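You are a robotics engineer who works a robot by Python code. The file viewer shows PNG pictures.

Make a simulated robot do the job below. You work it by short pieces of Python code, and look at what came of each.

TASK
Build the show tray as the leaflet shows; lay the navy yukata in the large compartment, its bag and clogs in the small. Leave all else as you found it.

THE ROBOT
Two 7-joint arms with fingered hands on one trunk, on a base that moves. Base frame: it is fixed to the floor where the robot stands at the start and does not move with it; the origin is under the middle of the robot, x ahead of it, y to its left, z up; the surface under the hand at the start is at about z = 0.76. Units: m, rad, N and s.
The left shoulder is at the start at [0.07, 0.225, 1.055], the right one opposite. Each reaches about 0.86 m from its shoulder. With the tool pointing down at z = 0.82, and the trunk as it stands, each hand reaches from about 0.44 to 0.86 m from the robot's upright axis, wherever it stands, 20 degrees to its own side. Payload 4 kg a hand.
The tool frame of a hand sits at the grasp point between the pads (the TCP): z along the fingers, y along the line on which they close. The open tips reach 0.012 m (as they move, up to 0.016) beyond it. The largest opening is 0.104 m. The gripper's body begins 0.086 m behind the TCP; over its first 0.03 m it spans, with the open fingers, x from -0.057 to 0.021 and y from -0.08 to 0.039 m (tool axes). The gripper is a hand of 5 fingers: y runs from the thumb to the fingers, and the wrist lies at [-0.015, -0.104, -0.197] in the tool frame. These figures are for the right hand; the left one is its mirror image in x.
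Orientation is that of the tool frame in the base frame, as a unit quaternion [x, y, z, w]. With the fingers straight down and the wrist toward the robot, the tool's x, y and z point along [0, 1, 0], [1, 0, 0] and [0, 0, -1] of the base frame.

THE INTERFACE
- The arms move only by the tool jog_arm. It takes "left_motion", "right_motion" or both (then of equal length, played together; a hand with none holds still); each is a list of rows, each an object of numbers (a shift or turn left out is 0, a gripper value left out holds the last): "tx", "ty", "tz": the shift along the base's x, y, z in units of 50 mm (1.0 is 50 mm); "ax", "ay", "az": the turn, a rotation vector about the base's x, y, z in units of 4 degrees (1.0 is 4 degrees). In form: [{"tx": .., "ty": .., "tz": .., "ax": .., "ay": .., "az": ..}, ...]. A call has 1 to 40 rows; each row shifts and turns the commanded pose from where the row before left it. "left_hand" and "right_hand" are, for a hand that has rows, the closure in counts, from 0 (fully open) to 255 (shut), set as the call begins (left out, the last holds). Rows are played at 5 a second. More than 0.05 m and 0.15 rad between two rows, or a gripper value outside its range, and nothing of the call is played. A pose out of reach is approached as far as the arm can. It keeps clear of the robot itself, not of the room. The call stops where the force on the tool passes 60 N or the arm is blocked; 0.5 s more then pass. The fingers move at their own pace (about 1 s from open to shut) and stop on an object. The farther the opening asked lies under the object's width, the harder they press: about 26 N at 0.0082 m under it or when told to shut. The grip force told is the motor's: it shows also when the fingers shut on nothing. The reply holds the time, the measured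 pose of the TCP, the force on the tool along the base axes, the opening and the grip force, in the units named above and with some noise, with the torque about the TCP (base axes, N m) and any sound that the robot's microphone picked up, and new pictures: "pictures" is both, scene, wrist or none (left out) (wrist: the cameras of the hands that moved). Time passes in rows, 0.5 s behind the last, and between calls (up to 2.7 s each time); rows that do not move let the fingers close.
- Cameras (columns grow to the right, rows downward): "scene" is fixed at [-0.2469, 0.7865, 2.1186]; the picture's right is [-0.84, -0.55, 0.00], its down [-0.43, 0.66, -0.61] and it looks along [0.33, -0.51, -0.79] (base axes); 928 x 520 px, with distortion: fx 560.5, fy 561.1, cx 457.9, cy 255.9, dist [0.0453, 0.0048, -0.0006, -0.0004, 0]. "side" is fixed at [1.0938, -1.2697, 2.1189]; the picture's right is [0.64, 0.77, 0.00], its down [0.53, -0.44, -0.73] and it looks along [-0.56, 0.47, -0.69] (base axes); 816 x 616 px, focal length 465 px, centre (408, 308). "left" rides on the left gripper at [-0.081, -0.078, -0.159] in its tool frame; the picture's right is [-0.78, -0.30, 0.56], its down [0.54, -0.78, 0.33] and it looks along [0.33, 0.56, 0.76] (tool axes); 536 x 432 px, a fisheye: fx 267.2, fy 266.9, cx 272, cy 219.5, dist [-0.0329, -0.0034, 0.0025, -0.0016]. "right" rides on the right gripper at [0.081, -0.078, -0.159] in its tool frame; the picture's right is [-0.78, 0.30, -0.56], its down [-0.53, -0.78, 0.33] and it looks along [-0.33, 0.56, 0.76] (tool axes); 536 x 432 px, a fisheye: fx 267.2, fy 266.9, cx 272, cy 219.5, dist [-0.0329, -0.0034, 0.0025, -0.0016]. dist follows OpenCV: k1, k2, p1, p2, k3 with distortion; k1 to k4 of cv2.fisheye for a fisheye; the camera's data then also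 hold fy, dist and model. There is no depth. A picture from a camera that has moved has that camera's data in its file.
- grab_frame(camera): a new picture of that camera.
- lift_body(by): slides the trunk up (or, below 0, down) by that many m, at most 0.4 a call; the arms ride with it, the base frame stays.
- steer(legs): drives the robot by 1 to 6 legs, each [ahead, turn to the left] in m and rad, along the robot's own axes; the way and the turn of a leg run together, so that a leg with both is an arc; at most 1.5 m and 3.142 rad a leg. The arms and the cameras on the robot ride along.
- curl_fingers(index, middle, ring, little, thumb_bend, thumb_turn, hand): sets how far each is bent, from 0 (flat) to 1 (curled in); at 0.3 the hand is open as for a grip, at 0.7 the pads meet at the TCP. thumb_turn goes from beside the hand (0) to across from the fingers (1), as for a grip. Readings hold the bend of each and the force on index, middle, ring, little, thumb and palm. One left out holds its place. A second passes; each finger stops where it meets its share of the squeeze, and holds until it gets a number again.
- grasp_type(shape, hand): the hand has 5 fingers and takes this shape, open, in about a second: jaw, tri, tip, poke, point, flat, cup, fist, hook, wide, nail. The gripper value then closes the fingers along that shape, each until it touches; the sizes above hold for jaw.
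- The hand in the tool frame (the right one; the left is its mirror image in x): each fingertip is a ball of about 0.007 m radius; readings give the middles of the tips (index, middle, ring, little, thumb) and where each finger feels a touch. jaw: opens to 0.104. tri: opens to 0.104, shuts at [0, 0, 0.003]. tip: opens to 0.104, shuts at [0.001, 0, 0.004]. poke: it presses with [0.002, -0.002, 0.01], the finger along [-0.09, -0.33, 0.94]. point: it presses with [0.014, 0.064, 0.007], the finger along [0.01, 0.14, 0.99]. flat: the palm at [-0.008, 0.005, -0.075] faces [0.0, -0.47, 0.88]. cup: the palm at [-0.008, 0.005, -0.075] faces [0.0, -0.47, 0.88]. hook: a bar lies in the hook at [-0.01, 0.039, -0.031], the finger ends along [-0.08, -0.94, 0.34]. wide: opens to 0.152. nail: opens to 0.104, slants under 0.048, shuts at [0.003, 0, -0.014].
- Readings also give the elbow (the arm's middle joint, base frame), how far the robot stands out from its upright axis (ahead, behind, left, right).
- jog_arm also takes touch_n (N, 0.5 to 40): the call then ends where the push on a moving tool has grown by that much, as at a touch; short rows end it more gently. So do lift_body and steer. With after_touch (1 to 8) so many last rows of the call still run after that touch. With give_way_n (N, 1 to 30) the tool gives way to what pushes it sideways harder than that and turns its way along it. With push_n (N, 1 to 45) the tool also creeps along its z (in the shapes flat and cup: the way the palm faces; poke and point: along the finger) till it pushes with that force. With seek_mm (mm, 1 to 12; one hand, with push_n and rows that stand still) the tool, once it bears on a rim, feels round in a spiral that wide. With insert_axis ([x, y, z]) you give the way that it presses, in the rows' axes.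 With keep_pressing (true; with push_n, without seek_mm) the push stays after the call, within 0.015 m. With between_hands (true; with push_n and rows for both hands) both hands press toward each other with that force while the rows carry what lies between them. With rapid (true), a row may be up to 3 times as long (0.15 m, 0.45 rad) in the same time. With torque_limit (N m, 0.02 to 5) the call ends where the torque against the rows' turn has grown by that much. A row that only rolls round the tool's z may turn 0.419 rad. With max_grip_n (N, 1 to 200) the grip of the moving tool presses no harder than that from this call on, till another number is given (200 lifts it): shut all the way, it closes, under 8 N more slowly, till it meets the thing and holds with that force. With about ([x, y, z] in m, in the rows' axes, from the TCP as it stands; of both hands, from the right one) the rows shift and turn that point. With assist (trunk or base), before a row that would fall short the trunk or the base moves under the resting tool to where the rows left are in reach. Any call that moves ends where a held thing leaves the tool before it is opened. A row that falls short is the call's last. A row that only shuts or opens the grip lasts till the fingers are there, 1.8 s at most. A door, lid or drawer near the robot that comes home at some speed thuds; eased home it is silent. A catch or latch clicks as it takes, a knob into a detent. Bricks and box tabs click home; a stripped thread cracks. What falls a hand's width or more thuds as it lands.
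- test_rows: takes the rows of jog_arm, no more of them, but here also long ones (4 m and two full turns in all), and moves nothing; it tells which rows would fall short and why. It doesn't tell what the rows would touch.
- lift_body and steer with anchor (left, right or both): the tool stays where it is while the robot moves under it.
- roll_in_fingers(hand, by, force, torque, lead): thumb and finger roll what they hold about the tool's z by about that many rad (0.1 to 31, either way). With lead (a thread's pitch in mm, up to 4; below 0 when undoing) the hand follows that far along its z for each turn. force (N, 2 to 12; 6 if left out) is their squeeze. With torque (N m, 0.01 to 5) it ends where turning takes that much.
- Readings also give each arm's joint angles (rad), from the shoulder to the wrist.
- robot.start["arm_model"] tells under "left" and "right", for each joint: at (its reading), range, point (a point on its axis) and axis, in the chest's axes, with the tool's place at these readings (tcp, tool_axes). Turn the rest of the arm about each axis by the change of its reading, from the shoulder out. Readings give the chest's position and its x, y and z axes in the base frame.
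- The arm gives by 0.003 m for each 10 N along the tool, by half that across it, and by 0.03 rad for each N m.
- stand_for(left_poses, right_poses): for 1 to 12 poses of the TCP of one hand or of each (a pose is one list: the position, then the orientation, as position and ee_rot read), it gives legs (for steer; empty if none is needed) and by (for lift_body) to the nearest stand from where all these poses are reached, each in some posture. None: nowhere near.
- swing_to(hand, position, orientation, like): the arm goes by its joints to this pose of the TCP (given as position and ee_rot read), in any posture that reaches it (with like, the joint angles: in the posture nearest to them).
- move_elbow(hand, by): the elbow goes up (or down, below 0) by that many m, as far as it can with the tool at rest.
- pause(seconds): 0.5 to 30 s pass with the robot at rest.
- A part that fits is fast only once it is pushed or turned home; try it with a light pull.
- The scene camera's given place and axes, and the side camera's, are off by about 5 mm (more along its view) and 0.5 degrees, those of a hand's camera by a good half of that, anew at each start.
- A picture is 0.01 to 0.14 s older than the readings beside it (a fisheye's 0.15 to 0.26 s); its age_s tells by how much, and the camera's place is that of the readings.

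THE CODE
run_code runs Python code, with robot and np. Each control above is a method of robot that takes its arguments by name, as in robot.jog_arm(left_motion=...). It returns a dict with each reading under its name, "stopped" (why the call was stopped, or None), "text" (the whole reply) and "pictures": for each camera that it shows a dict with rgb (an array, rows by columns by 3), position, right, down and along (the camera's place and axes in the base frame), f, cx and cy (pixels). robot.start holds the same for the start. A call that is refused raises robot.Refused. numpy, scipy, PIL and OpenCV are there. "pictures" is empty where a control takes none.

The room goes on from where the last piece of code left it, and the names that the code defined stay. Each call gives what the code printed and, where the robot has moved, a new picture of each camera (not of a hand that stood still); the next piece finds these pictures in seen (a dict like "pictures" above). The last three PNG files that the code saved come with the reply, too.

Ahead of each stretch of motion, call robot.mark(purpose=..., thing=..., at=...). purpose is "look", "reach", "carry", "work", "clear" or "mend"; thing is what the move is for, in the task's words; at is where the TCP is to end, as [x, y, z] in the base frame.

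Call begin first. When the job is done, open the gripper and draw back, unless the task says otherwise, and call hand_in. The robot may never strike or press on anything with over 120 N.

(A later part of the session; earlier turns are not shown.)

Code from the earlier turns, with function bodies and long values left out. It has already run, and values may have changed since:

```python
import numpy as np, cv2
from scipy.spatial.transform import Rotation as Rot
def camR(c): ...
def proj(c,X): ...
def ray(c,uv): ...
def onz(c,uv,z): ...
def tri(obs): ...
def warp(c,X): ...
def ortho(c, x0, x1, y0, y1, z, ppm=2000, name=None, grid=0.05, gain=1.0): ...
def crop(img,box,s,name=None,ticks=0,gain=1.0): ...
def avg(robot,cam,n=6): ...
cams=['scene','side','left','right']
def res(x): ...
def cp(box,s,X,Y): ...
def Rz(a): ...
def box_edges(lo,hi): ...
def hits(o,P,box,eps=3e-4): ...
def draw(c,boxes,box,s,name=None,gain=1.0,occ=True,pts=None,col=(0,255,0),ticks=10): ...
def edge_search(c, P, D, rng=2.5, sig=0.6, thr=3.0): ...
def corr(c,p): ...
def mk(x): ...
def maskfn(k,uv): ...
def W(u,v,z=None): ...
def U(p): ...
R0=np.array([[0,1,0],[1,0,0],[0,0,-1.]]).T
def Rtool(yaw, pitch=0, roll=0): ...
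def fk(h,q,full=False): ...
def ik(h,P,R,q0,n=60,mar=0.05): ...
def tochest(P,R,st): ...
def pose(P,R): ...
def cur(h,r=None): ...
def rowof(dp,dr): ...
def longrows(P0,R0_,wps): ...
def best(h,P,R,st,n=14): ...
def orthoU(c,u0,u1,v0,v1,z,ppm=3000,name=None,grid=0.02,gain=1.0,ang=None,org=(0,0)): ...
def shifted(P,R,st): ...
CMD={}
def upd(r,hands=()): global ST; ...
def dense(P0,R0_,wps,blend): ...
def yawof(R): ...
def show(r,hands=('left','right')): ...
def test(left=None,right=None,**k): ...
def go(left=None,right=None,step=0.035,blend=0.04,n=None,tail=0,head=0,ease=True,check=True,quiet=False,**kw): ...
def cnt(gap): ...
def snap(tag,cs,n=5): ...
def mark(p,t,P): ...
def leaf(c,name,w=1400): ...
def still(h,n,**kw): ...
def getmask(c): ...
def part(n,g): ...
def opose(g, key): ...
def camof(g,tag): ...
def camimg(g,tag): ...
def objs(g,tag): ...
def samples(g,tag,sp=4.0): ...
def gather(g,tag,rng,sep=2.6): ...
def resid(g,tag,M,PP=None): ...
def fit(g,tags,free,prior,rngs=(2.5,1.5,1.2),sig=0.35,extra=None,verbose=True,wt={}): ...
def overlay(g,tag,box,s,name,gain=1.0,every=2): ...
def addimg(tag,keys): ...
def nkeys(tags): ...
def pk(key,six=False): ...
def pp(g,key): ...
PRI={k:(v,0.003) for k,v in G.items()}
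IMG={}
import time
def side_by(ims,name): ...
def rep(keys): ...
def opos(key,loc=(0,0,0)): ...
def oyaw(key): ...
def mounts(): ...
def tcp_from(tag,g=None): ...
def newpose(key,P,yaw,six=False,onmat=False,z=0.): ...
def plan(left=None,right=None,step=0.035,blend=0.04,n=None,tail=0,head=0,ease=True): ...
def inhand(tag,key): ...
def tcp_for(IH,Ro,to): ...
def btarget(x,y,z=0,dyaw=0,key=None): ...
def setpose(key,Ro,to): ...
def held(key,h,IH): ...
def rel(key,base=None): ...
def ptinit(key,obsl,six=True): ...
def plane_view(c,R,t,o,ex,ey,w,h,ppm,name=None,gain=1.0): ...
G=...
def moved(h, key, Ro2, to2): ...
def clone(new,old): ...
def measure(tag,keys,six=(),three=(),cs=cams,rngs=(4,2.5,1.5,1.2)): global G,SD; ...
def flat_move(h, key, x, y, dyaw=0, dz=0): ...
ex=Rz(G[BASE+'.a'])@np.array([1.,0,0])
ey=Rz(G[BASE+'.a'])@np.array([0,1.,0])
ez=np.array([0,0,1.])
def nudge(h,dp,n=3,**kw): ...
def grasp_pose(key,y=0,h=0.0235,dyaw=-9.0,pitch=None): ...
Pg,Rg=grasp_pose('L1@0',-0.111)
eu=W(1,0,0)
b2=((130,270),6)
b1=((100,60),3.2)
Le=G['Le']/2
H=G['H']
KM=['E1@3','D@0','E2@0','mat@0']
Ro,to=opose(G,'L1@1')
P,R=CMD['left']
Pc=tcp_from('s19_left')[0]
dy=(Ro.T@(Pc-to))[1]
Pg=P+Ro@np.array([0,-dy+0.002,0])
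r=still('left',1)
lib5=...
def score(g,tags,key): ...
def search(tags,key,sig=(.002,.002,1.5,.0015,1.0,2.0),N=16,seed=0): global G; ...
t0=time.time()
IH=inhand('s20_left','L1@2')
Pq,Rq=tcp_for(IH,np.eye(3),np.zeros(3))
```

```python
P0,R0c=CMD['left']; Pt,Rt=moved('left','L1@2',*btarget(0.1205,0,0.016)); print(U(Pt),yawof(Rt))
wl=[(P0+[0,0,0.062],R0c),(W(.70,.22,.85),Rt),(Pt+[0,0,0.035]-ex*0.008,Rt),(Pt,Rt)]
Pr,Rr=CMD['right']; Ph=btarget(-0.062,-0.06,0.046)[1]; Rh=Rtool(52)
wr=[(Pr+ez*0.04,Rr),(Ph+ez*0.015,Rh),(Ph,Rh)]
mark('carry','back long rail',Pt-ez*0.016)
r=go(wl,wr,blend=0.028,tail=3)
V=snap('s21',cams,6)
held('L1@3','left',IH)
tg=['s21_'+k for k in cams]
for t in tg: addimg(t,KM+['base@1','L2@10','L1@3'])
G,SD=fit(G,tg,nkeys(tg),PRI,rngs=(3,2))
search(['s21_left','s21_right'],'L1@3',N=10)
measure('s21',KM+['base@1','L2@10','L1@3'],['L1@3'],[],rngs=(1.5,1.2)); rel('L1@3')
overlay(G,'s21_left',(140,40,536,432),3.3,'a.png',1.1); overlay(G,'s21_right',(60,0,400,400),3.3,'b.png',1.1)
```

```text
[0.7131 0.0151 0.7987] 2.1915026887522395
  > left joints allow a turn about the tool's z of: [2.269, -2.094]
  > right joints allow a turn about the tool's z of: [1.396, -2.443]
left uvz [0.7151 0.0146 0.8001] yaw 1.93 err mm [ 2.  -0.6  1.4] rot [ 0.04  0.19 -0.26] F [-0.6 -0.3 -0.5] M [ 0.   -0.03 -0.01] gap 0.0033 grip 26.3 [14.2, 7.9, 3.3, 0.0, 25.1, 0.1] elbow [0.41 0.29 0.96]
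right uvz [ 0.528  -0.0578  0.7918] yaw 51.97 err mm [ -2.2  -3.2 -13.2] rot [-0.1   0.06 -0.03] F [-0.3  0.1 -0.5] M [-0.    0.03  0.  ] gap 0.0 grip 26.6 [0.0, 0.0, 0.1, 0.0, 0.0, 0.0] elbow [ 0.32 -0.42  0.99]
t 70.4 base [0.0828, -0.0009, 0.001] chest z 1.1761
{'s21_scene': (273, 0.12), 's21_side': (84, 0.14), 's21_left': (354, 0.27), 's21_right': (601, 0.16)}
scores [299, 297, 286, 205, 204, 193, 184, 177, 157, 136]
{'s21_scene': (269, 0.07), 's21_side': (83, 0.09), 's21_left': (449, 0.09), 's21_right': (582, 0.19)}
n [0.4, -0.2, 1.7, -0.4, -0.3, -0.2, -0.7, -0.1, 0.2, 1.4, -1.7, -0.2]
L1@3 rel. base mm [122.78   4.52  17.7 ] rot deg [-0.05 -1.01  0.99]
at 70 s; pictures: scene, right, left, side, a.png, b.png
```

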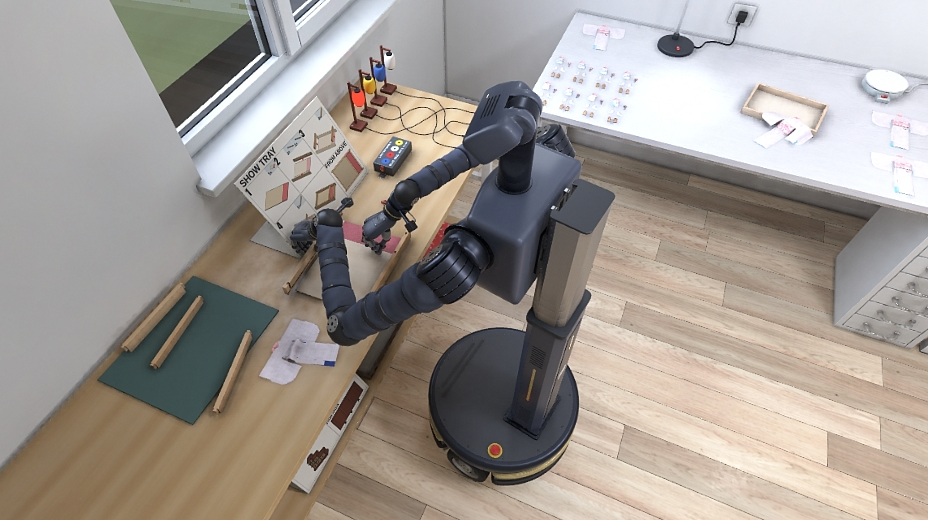

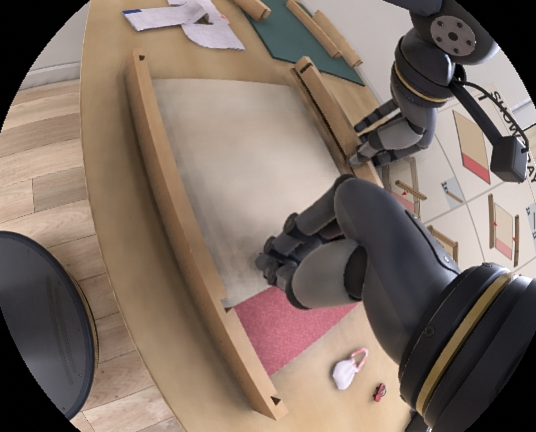

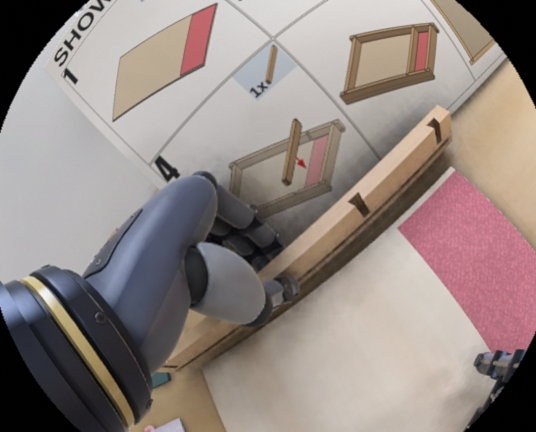

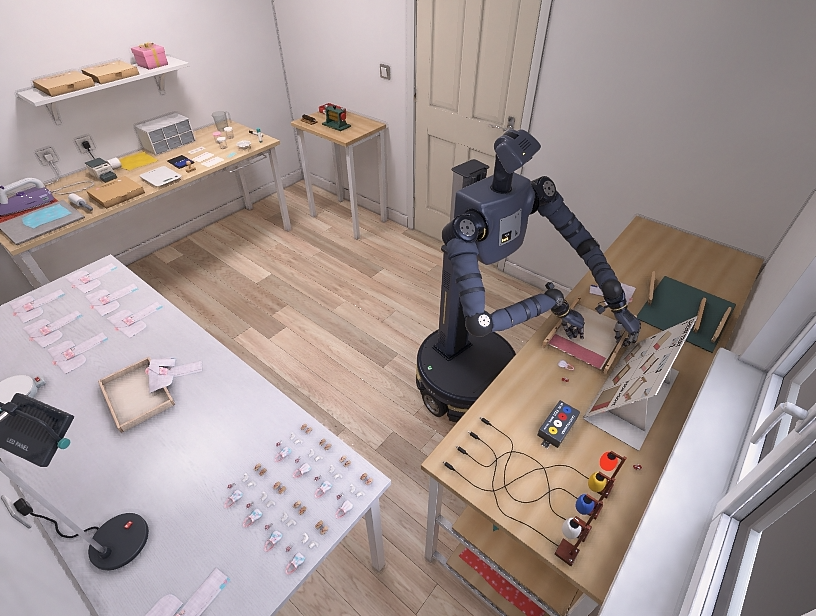

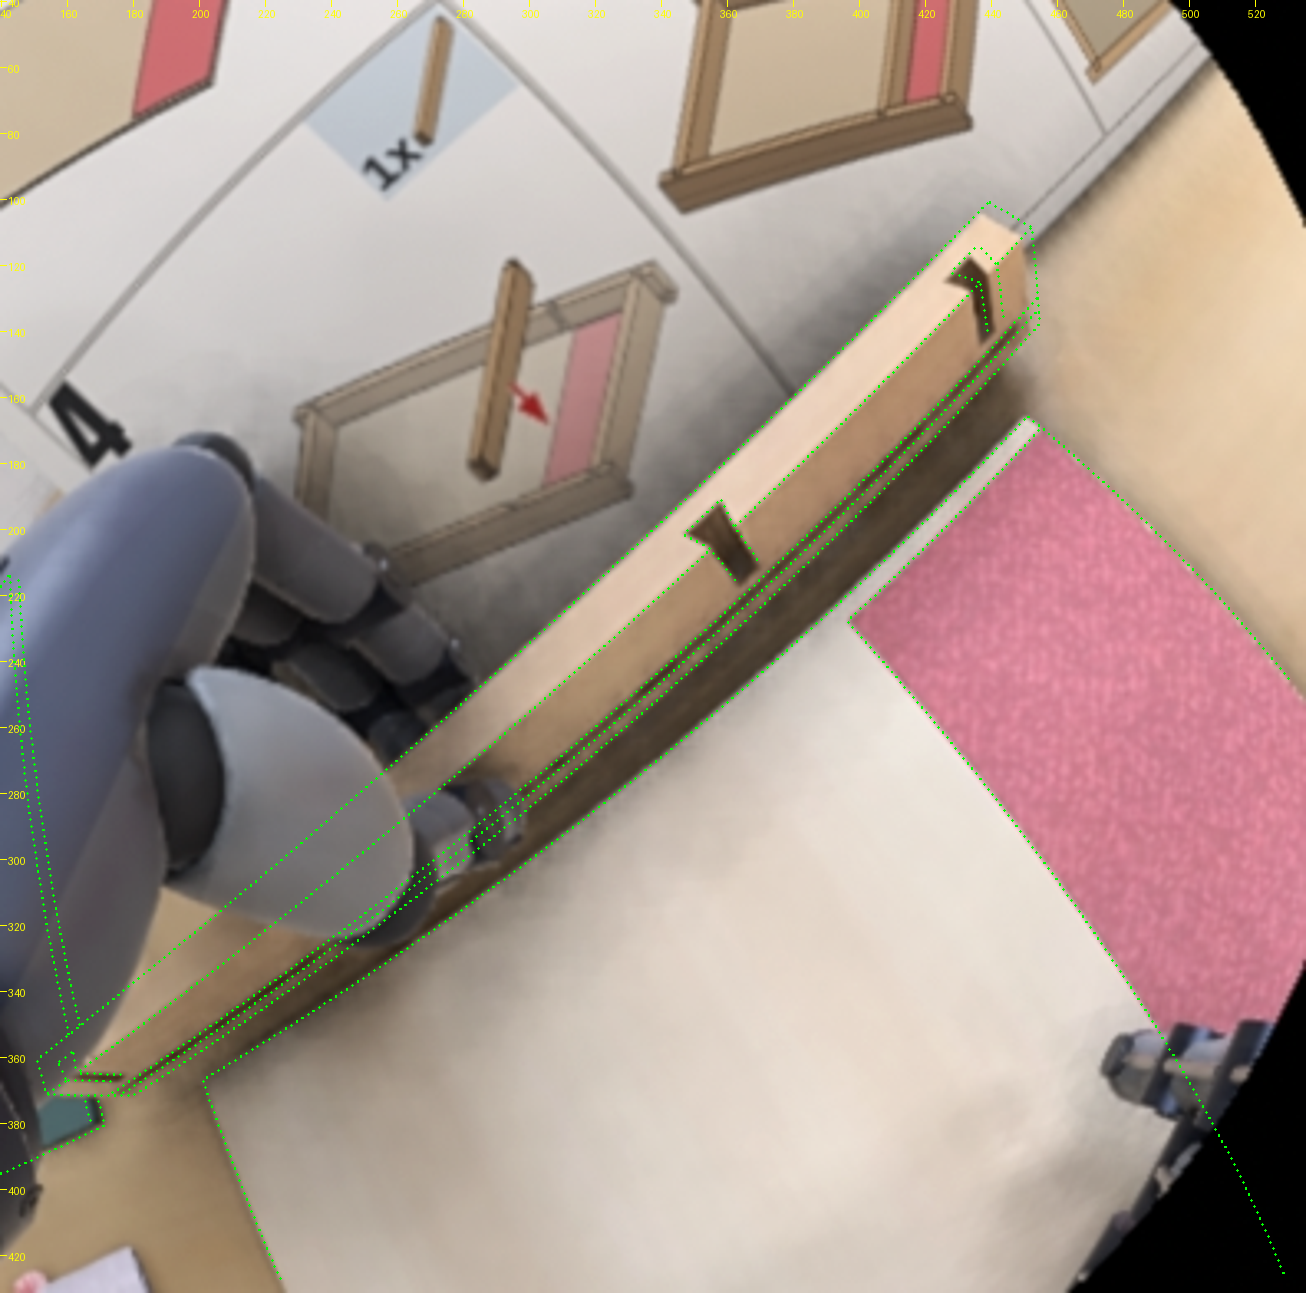

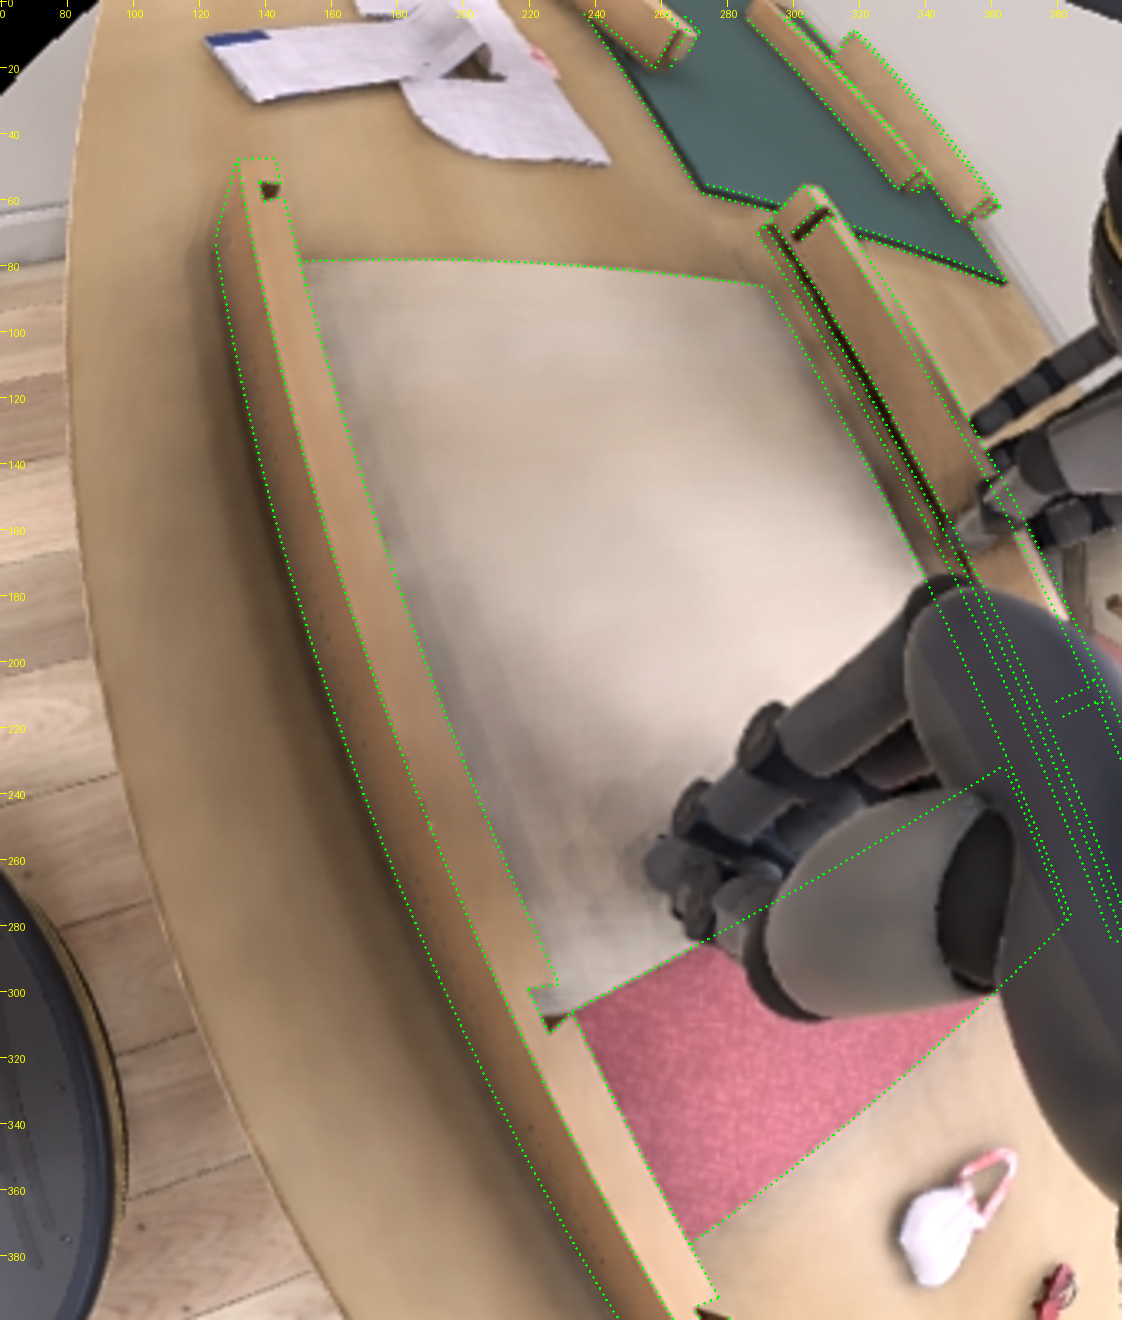

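```python
b1=((140,40),3.3); b2=((60,0),3.3); L=G['Ll']/2; H=G['H']; se=G['se']; sdv=G['sd']
ptinit('L1@3',[('s21_left',(.006,-L,H),cp(*b1,984,212)),('s21_left',(-.006,-L,H),cp(*b1,1022,235)),('s21_left',(.0005,-se-.005,H),cp(*b1,971,256)),('s21_left',(.0005,-se+.005,H),cp(*b1,946,279)),
 ('s21_left',(.0005,sdv-.005,H),cp(*b1,720,502)),('s21_left',(.0005,sdv+.005,H),cp(*b1,684,535)),('s21_left',(-.006,se,0.0135),cp(*b1,124,1077)),('s21_right',(-.006,se,0.0135),cp(*b2,794,239)),('s21_right',(.006,L,H),cp(*b2,822,187))])
rel('L1@3')
measure('s21',KM+['base@1','L2@10','L1@3'],['L1@3'],[],rngs=(1.5,1.2,1.2)); rel('L1@3')
overlay(G,'s21_left',(140,80,500,400),3.8,'a.png',1.1); overlay(G,'s21_right',(260,40,400,200),7,'b.png',1.1)
```

```text
pt res [-0.6 -0.1  0.7  0.6  0.2 -0.8 -0.2  0.5  0.1 -0.4 -0.2  0.1 -0.2  0.3 -0.   0.1  0.1  0.4]
L1@3 rel. base mm [124.32   5.15  15.93] rot deg [ 0.94 -1.62  1.47]
{'s21_scene': (271, 0.07), 's21_side': (86, 0.09), 's21_left': (467, 0.05), 's21_right': (602, 0.18)}
n [0.3, -0.1, 1.4, -1.3, -0.3, 0.2, -0.6, 0.1, 0.3, 0.9, -0.8, -0.6]
L1@3 rel. base mm [123.82   4.96  15.36] rot deg [ 1.07 -0.25  1.62]
at 70 s; pictures: a.png, b.png
```

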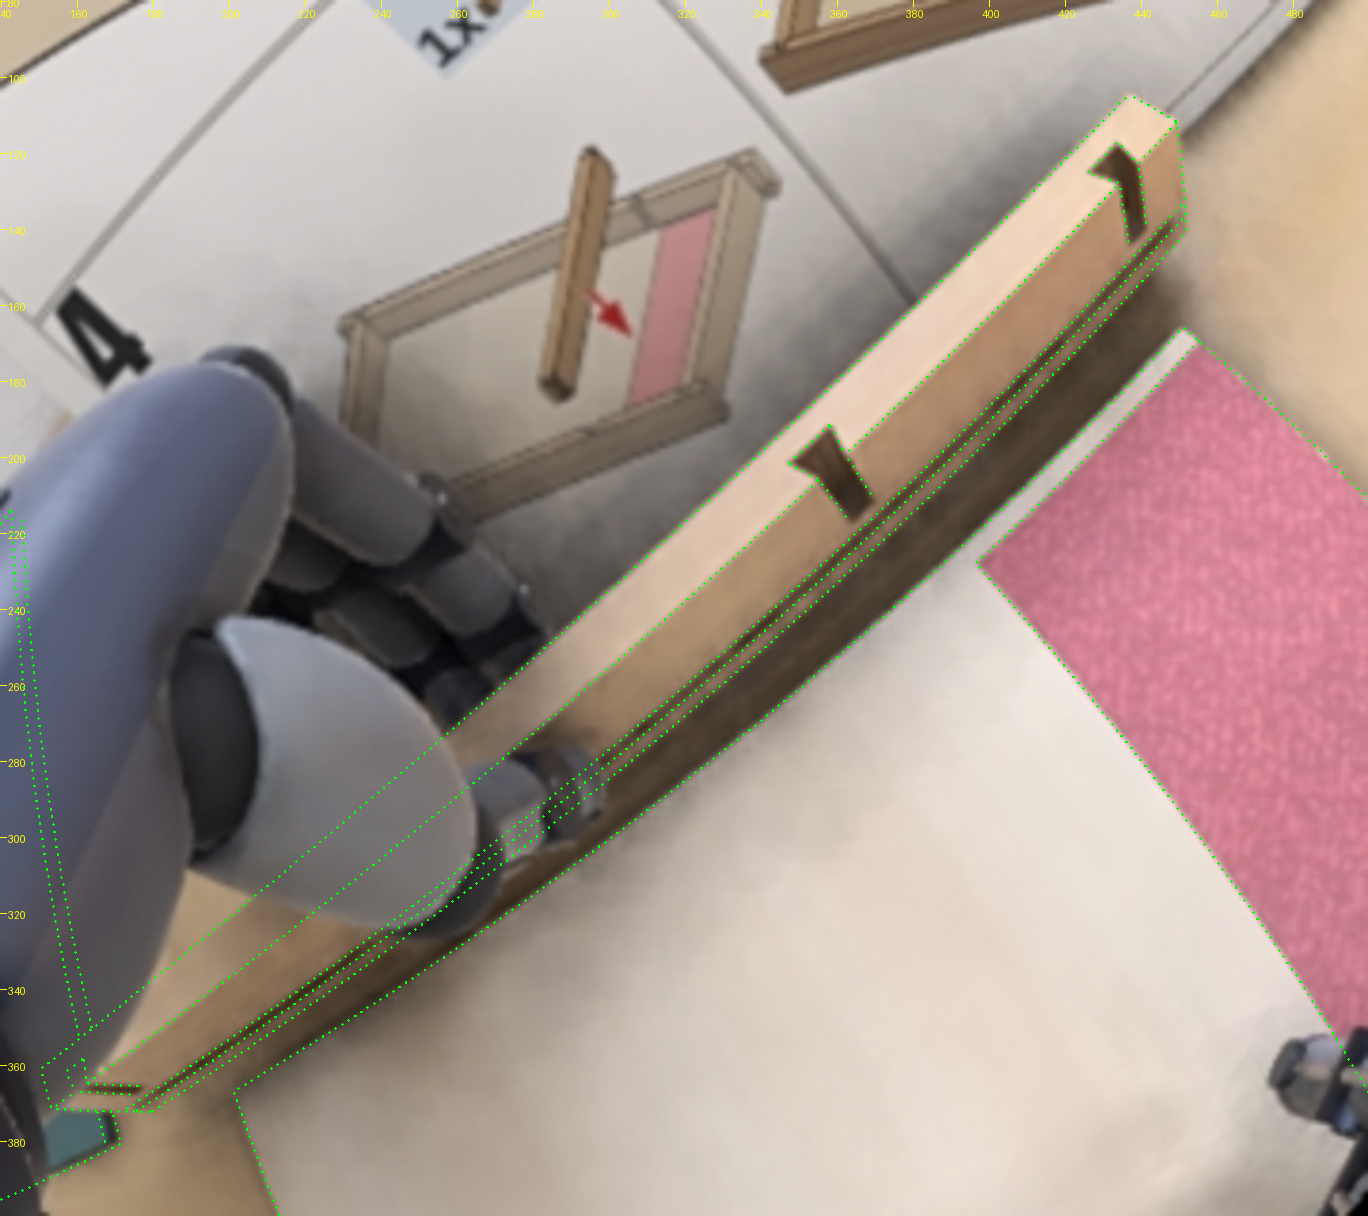

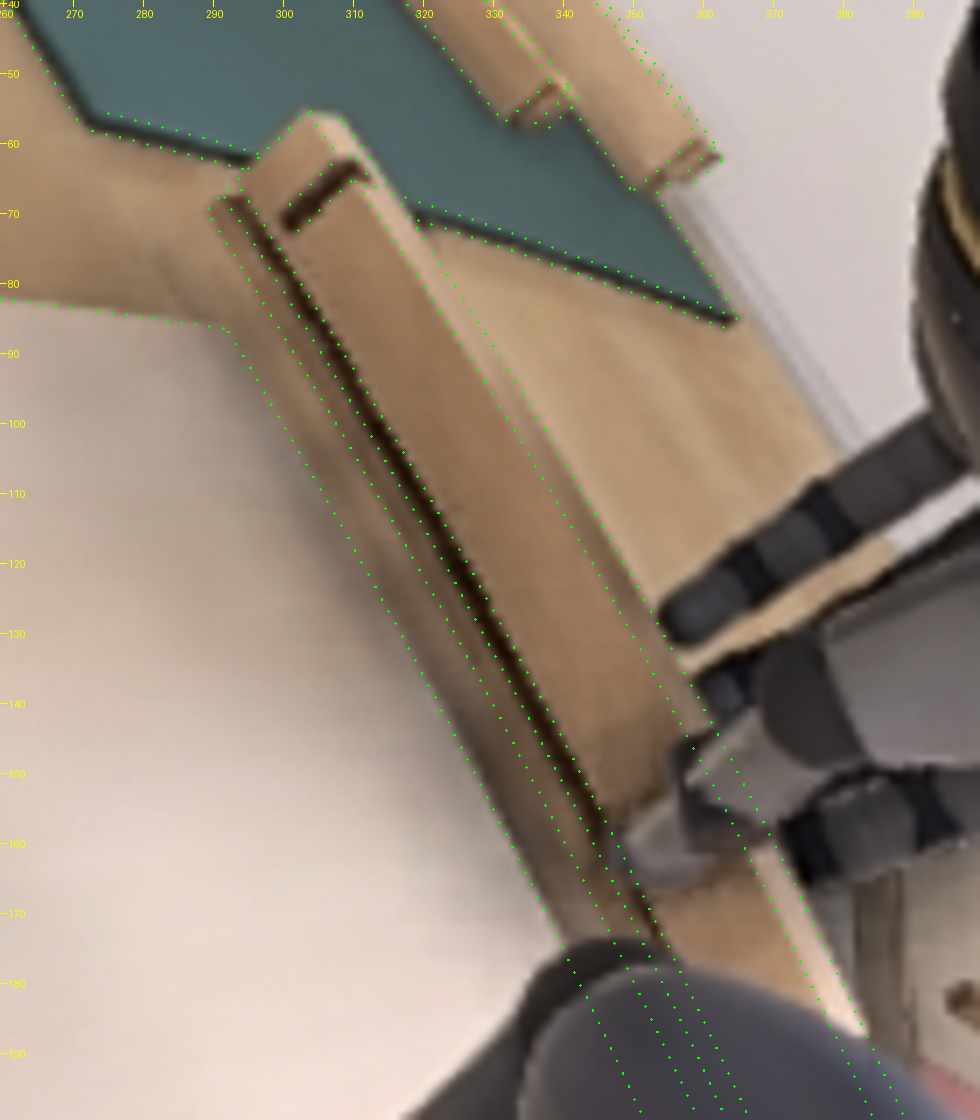

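```python
Pt,Rt=moved('left','L1@3',*btarget(0.1183,0.0003,0.0015))
mark('carry','back long rail',Pt)
CMD['right']=(cur('right')[0],CMD['right'][1])
Pr=CMD['right'][0].copy(); Pr[2]=0.7835
r=go([(Pt+[0,0,0.008],Rt),(Pt,Rt)],[(Pr,CMD['right'][1])],n=5,blend=0.006)
mark('work','tray base',Pr-[0,0,0.002])
r=still('right',5,push_n=16,keep_pressing=True)
mark('carry','back long rail',Pt-[0,0,0.0015])
r=still('left',5,push_n=3)
V=snap('s22',cams,6)
clone('base@2','base@1'); BASE='base@2'; setpose('L1@4',*btarget(0.1183,0.0003,0.0003)); clone('L2@11','L2@10')
tg=['s22_'+k for k in cams]
for t in tg: addimg(t,KM+['base@2','L2@11','L1@4'])
G,SD=fit(G,tg,nkeys(tg),PRI,rngs=(3,2))
search(['s22_left','s22_right'],'L1@4',sig=(.0015,.0015,.7,.0005,.2,1),N=6)
measure('s22',KM+['base@2','L2@11','L1@4'],['L1@4','L2@11'],['base@2'],rngs=(1.5,1.2)); rel('L1@4'); rel('L2@11'); print(pp(G,BASE))
overlay(G,'s22_left',(140,80,500,400),3.8,'a.png',1.1)
```

```text
> left joints allow a turn about the tool's z of: [2.094, -2.094]
  > right joints allow a turn about the tool's z of: [1.571, -2.443]
left uvz [0.7084 0.0087 0.7858] yaw 0.50 err mm [ 0.5 -2.1  1. ] rot [ 0.01 -0.02 -0.12] F [-0.2  0.7 -0.5] M [ 0.01 -0.    0.01] gap 0.0031 grip 25.7 [13.5, 7.4, 3.2, 0.1, 24.0, 0.1] elbow [0.41 0.29 0.95]
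right uvz [ 0.5291 -0.0571  0.7847] yaw 51.97 err mm [1.  0.7 1.2] rot [-0.1   0.06 -0.03] F [ 0.4 -0.1 -0.5] M [ 0.02 -0.01 -0.01] gap 0.0 grip 25.4 [0.1, 0.1, 0.0, 0.1, 0.1, 0.0] elbow [ 0.32 -0.42  0.99]
t 71.7 base [0.0828, -0.0009, 0.001] chest z 1.1761
  > right joints allow a turn about the tool's z of: [1.571, -2.443]
right uvz [ 0.5303 -0.0558  0.7803] yaw 52.08 err mm [ 2.3  2.  -3.2] rot [ 0.43 -0.64  0.08] F [ 0.5 -1.9 16. ] M [0.1  0.   0.02] gap 0.0 grip 26.2 [0.1, 0.0, 0.0, 0.0, 0.1, 0.0] elbow [ 0.32 -0.41  0.99]
t 72.9 base [0.0828, -0.0009, 0.001] chest z 1.1779
  > left joints allow a turn about the tool's z of: [2.094, -2.094]
left uvz [0.7082 0.0085 0.7826] yaw 0.66 err mm [ 0.4 -2.3 -2.2] rot [-0.09 -0.08  0.04] F [-0.6 -0.5  4.3] M [ 0.04  0.02 -0.03] gap 0.0034 grip 26.0 [13.9, 8.4, 3.5, 0.0, 26.0, 0.1] elbow [0.41 0.29 0.95]
t 74.1 base [0.0828, -0.0009, 0.001] chest z 1.1779
{'s22_scene': (274, 0.12), 's22_side': (81, 0.14), 's22_left': (193, 0.3), 's22_right': (513, 0.22)}
scores [226, 225, 68, 66, 66, 65]
{'s22_scene': (273, 0.07), 's22_side': (89, 0.1), 's22_left': (300, 0.08), 's22_right': (504, 0.08)}
n [-1.7, 1.0, -0.6, -0.2, -0.2, -0.1, 0.0, 0.7, -1.3, 1.4, -0.6, 1.0]
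L1@4 rel. base mm [116.3   -0.07   0.5 ] rot deg [-0.08  0.4  -1.93]
L2@11 rel. base mm [-111.16    0.18    0.62] rot deg [-0.11  0.18 -0.13]
base@2 u 0.5900 v 0.0073 yaw 11.96
at 74 s; pictures: scene, right, left, side, a.png
```

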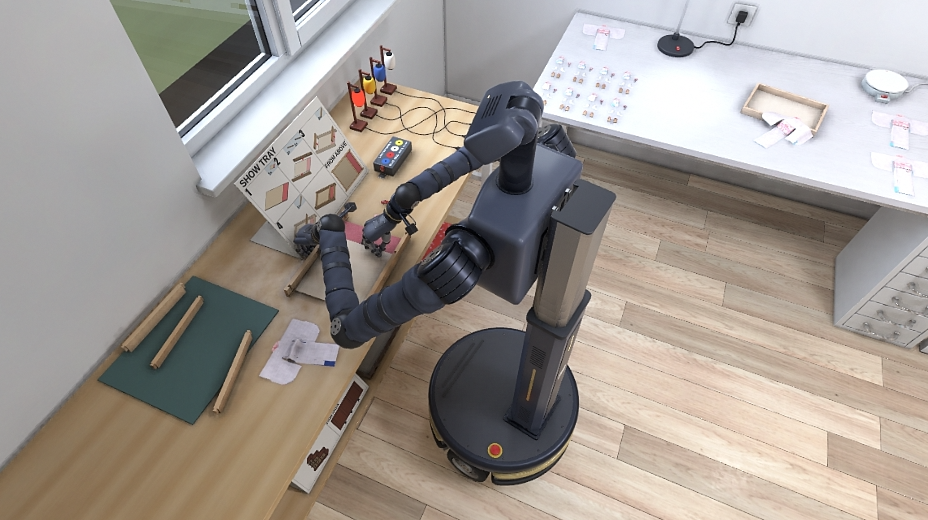

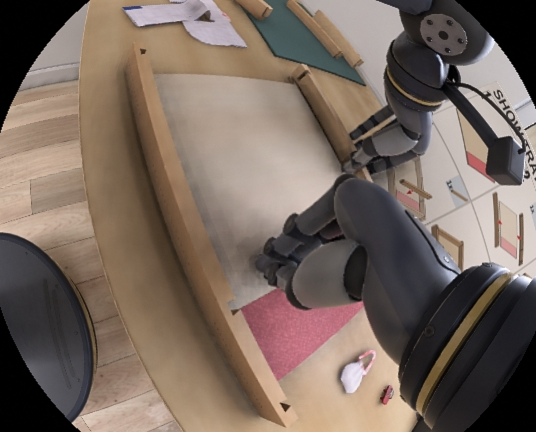

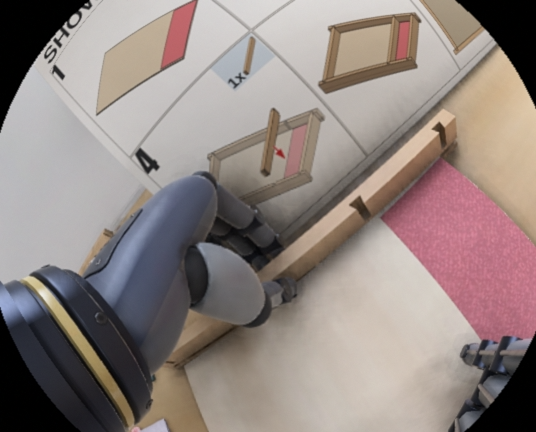

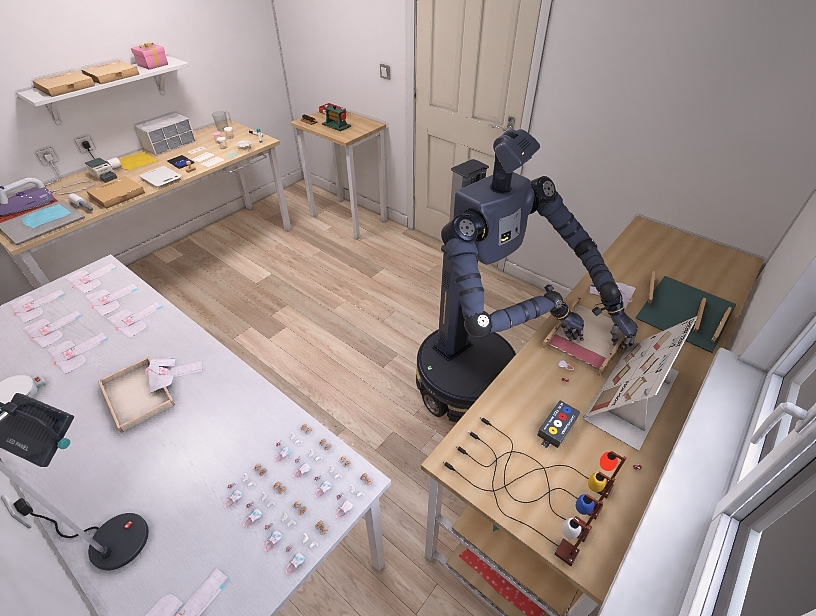

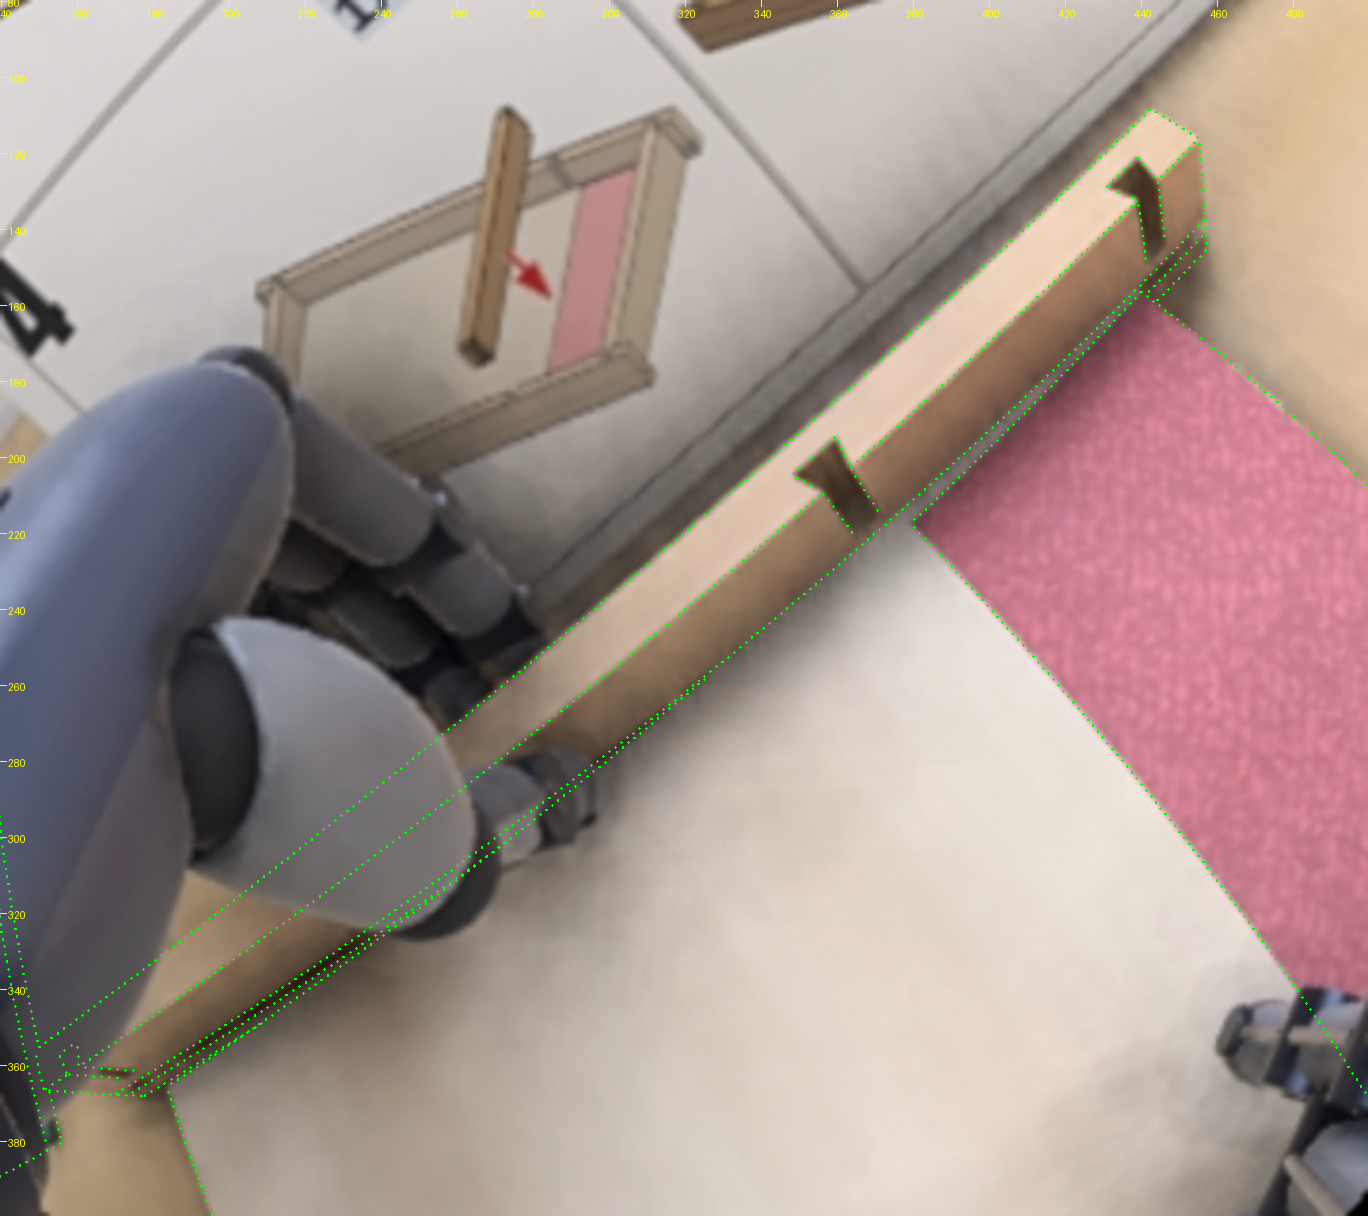

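```python
Pt,Rt=flat_move('left','L1@4',0.1085,0.0003,0.0,dz=0.0004)
mark('work','back long rail',Pt)
r=go([(Pt,Rt)],n=7,ease=False,tail=2,touch_n=10); show(r,['right'])
V=snap('s23',cams,5)
setpose('L1@5',*btarget(0.1112,0.0002,0.0004)); tg=['s23_'+k for k in cams]
for t in tg: addimg(t,KM+['base@2','L2@11','L1@5'])
G,SD=fit(G,tg,nkeys(tg),PRI,rngs=(3,2))
search(['s23_left','s23_right'],'L1@5',sig=(.001,.001,.4,.0005,.2,1),N=5)
measure('s23',KM+['base@2','L2@11','L1@5'],['L1@5','L2@11'],['base@2'],rngs=(1.5,1.2)); rel('L1@5'); rel('L2@11'); print(pp(G,BASE))
overlay(G,'s23_left',(140,80,500,400),3.8,'a.png',1.1)
```

```text
> left joints allow a turn about the tool's z of: [2.269, -2.094]
left uvz [0.7041 0.0103 0.7824] yaw 2.61 err mm [ 3.6  1.6 -0.6] rot [-0.02 -0.41  0.06] F [5.1 0.4 2.5] M [ 0.05 -0.05 -0.07] gap 0.0034 grip 25.6 [14.9, 9.3, 4.6, 0.0, 23.1, 0.0] elbow [0.4  0.29 0.94]
t 76.1 base [0.0828, -0.0009, 0.001] chest z 1.1779
  > left joints allow a turn about the tool's z of: [2.269, -2.094]
right uvz [ 0.5304 -0.0557  0.7802] yaw 52.08 err mm [ 0.   0.1 -0.1] rot [ 0.49 -0.54  0.08] F [-0.2 -1.2 15.1] M [ 0.1   0.05 -0.01] gap 0.0 grip 26.8 [0.0, 0.1, 0.1, 0.1, 0.0, 0.0] elbow [ 0.32 -0.41  0.98]
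t 76.1 base [0.0828, -0.0009, 0.001] chest z 1.1779
{'s23_scene': (283, 0.12), 's23_side': (91, 0.14), 's23_left': (299, 0.2), 's23_right': (546, 0.13)}
scores [232, 232, 232, 232, 231]
{'s23_scene': (267, 0.07), 's23_side': (83, 0.11), 's23_left': (328, 0.09), 's23_right': (495, 0.09)}
n [-1.2, 0.6, -0.8, 0.3, 0.1, -0.0, -0.2, 0.6, -1.5, 1.8, -1.4, 1.2]
L1@5 rel. base mm [129.05   0.64   0.77] rot deg [-0.2  -1.72 -0.09]
L2@11 rel. base mm [-93.96   0.26   0.77] rot deg [-0.12  0.61 -0.12]
base@2 u 0.5722 v 0.0068 yaw 11.96
at 76 s; pictures: scene, left, side, a.png
```

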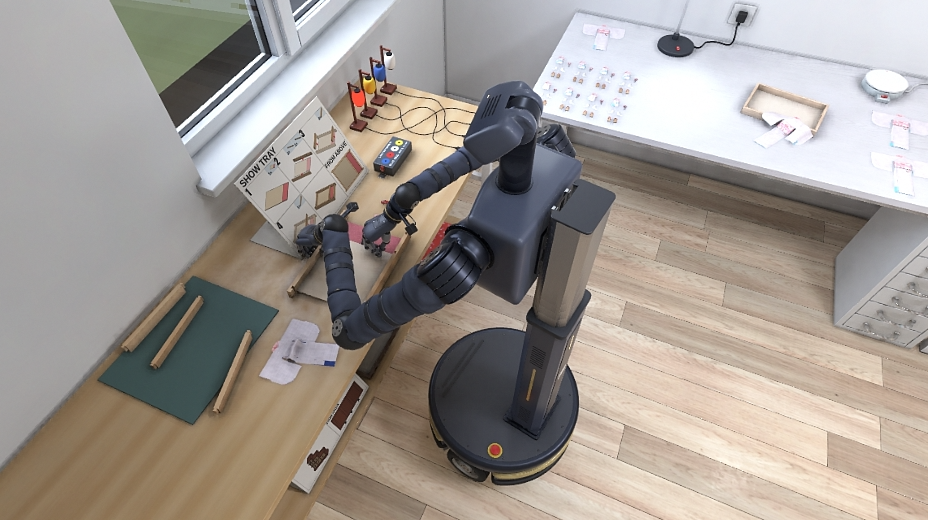

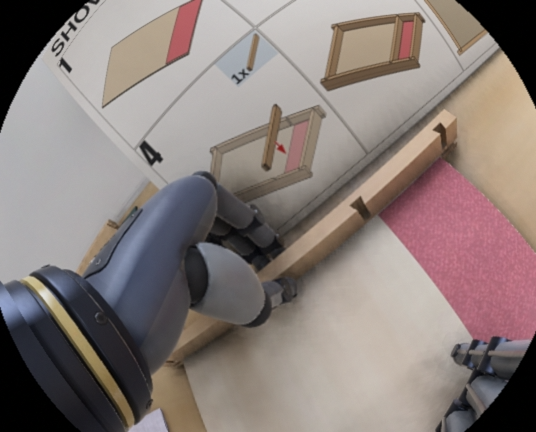

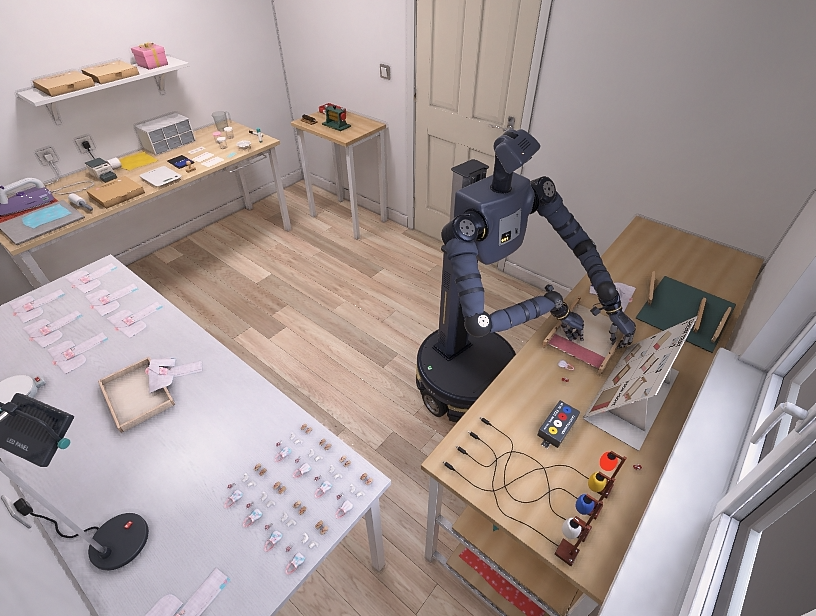

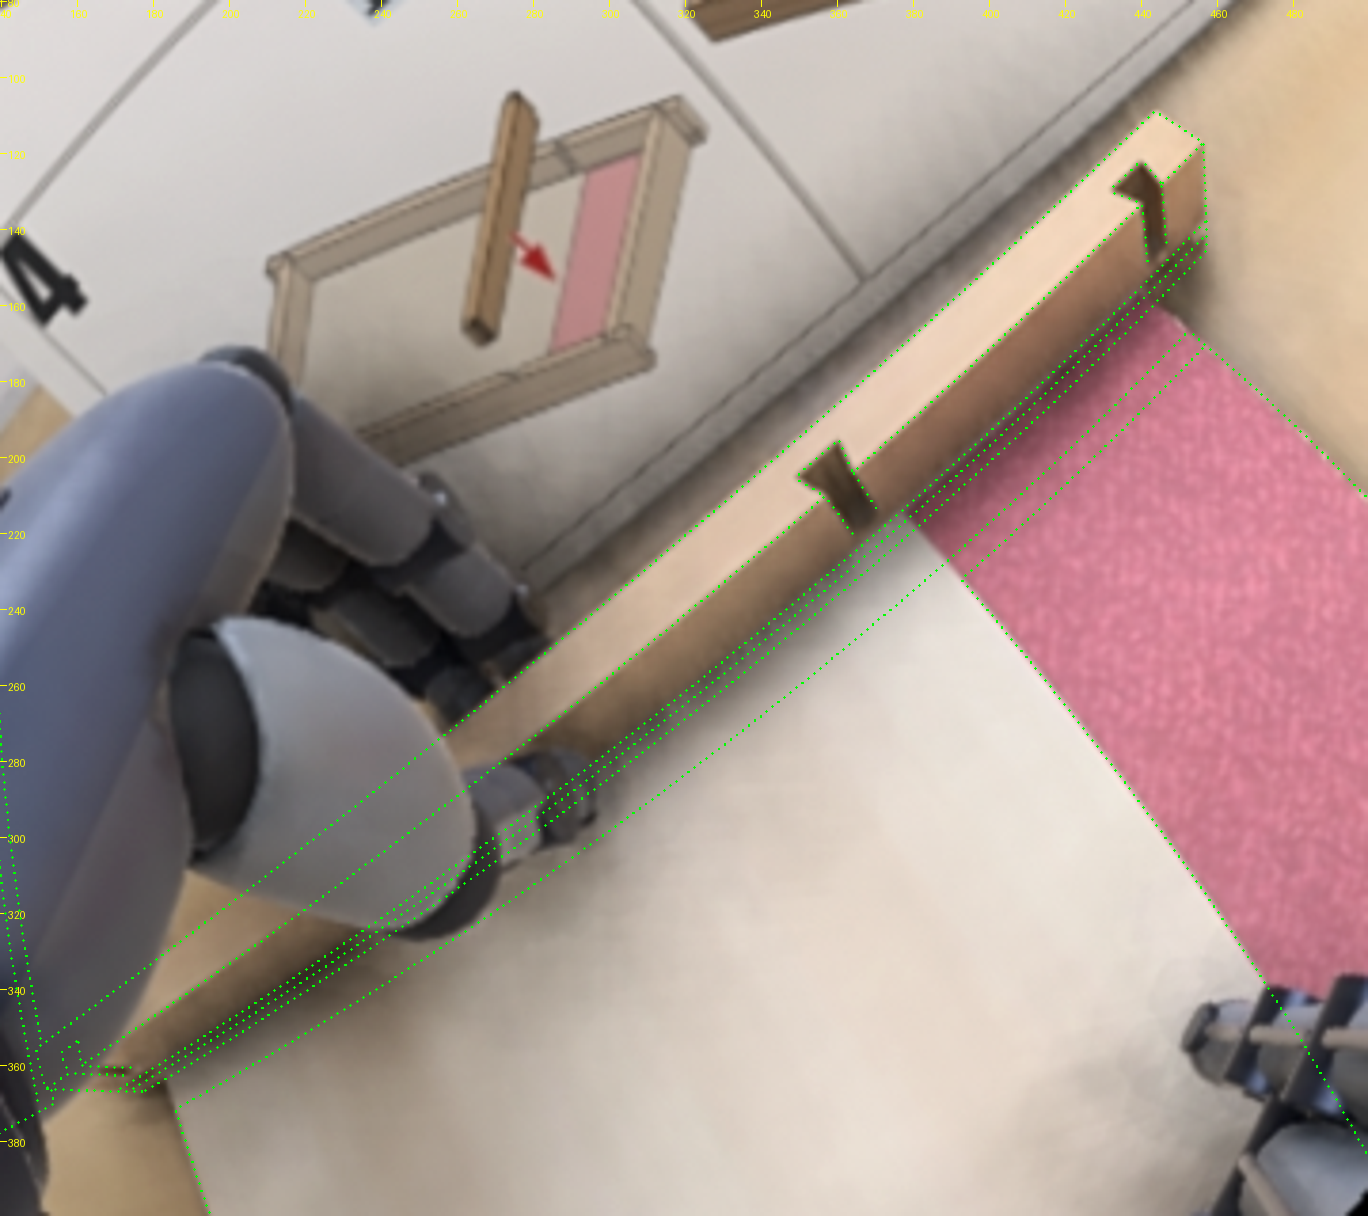

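```python
clone('base@2','base@1')
def fixbase(key,ref,s=0.0004):
    for a in 'xy': PRI[key+'.'+a]=(G[ref+'.'+a],s)
    PRI[key+'.a']=(G[ref+'.a'],0.002)
fixbase('base@2','base@1',0.0002)
measure('s23',KM+['base@2','L2@11','L1@5'],['L1@5','L2@11'],['base@2'],rngs=(1.5,1.2)); rel('L1@5'); rel('L2@11'); print(pp(G,BASE))
def slots(k1,k2):
    Rb,tb=opose(G,BASE)
    for nm,y in(('right',-G['se']),('div',G['sd']),('left',G['se'])):
        a=Rb.T@(opos(k1,(-.006,y,G['H']))-tb); b=Rb.T@(opos(k2,(.006,y,G['H']))-tb)
        print(nm,'back',np.round(a*1000,2),'front',np.round(b*1000,2),'span %.2f dy %.2f'%((a-b)[0]*1000,(a-b)[1]*1000))
slots('L1@5','L2@11')
```

```text
{'s23_scene': (270, 0.07), 's23_side': (89, 0.1), 's23_left': (281, 0.06), 's23_right': (536, 0.09)}
n [-1.2, 0.5, -0.7, 0.4, -0.2, 0.1, -0.1, 0.7, -1.4, 1.7, -1.3, 1.2]
L1@5 rel. base mm [111.23   0.64   0.79] rot deg [-0.21 -2.26 -0.07]
L2@11 rel. base mm [-111.77    0.22    0.75] rot deg [-0.14  0.17 -0.12]
base@2 u 0.5904 v 0.0073 yaw 11.95
right back [ 103.71 -150.24   34.6 ] front [-105.98 -150.72   34.65] span 209.69 dy 0.48
div back [103.82 -71.15  34.31] front [-105.81  -71.62   34.45] span 209.63 dy 0.48
left back [104.11 151.78  33.51] front [-105.36  151.31   33.88] span 209.47 dy 0.48
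at 76 s; pictures: none, as the robot has not moved
```

```python
r=nudge('left',-ey*0.0007+ex*0.0012+ez*0.0004,2)
print(r['left_bend'])
mark('clear','back long rail',CMD['left'][0]+ez*0.06)
r=robot.curl_fingers(thumb_bend=0.54,hand='left'); upd(r); show(r,['left']); print(r['left_bend'],r['left_fingertips'])
V=snap('s24',cams,5); clone('L1@6','L1@5')
measure('s24',KM+['base@2','L2@11','L1@6'],['L1@6','L2@11'],['base@2'],rngs=(3,1.5,1.2)); rel('L1@6'); rel('L2@11'); slots('L1@6','L2@11')
overlay(G,'s24_left',(140,80,500,400),3.8,'a.png',1.1)
```

```text
> left joints allow a turn about the tool's z of: [2.269, -2.094]
left uvz [0.7041 0.0102 0.7824] yaw 2.53 err mm [ 2.4  2.1 -1. ] rot [ 0.01 -0.25 -0.02] F [4.1 1.4 1.1] M [ 0.05 -0.03 -0.02] gap 0.0034 grip 26.1 [14.5, 8.7, 4.5, 0.1, 23.6, 0.0] elbow [0.4  0.29 0.95]
t 76.6 base [0.0828, -0.0009, 0.001] chest z 1.1778
[0.7, 0.7, 0.71, 0.71, 0.65, 1.0]
left uvz [0.7014 0.0089 0.7829] yaw 2.61 err mm [-0.3  0.9 -0.5] rot [-0.13 -0.06  0.05] F [ 1.9 -0.   1.4] M [0.   0.   0.02] gap 0.0139 grip 1.0 [0.9, 0.6, 0.0, 0.0, 0.0, 0.0] elbow [0.4  0.29 0.95]
t 78.0 base [0.0828, -0.0009, 0.001] chest z 1.1778
[0.68, 0.7, 0.71, 0.71, 0.62, 1.0] [[-0.0036, 0.0104, 0.0041], [0.0118, 0.0067, 0.0034], [0.0289, 0.0051, -0.0002], [0.0438, 0.005, -0.0122], [0.0004, -0.0185, 0.0024]]
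{'s24_scene': (261, 0.07), 's24_side': (91, 0.1), 's24_left': (157, 0.13), 's24_right': (486, 0.08)}
n [-1.0, 0.8, -0.5, 0.4, 0.0, 1.4, 0.1, 0.7, -1.3, 1.4, -1.0, 1.0]
L1@6 rel. base mm [112.44  -0.18   0.05] rot deg [-0.83 -4.88  0.37]
L2@11 rel. base mm [-111.83    0.12    0.51] rot deg [-0.2   0.21 -0.15]
right back [ 104.48 -150.74   35.19] front [-106.1  -150.79   34.56] span 210.58 dy 0.05
div back [104.02 -71.66  34.02] front [-105.89  -71.7    34.28] span 209.92 dy 0.04
left back [102.73 151.25  30.71] front [-105.32  151.23   33.48] span 208.05 dy 0.01
at 78 s; pictures: scene, left, side, a.png
```

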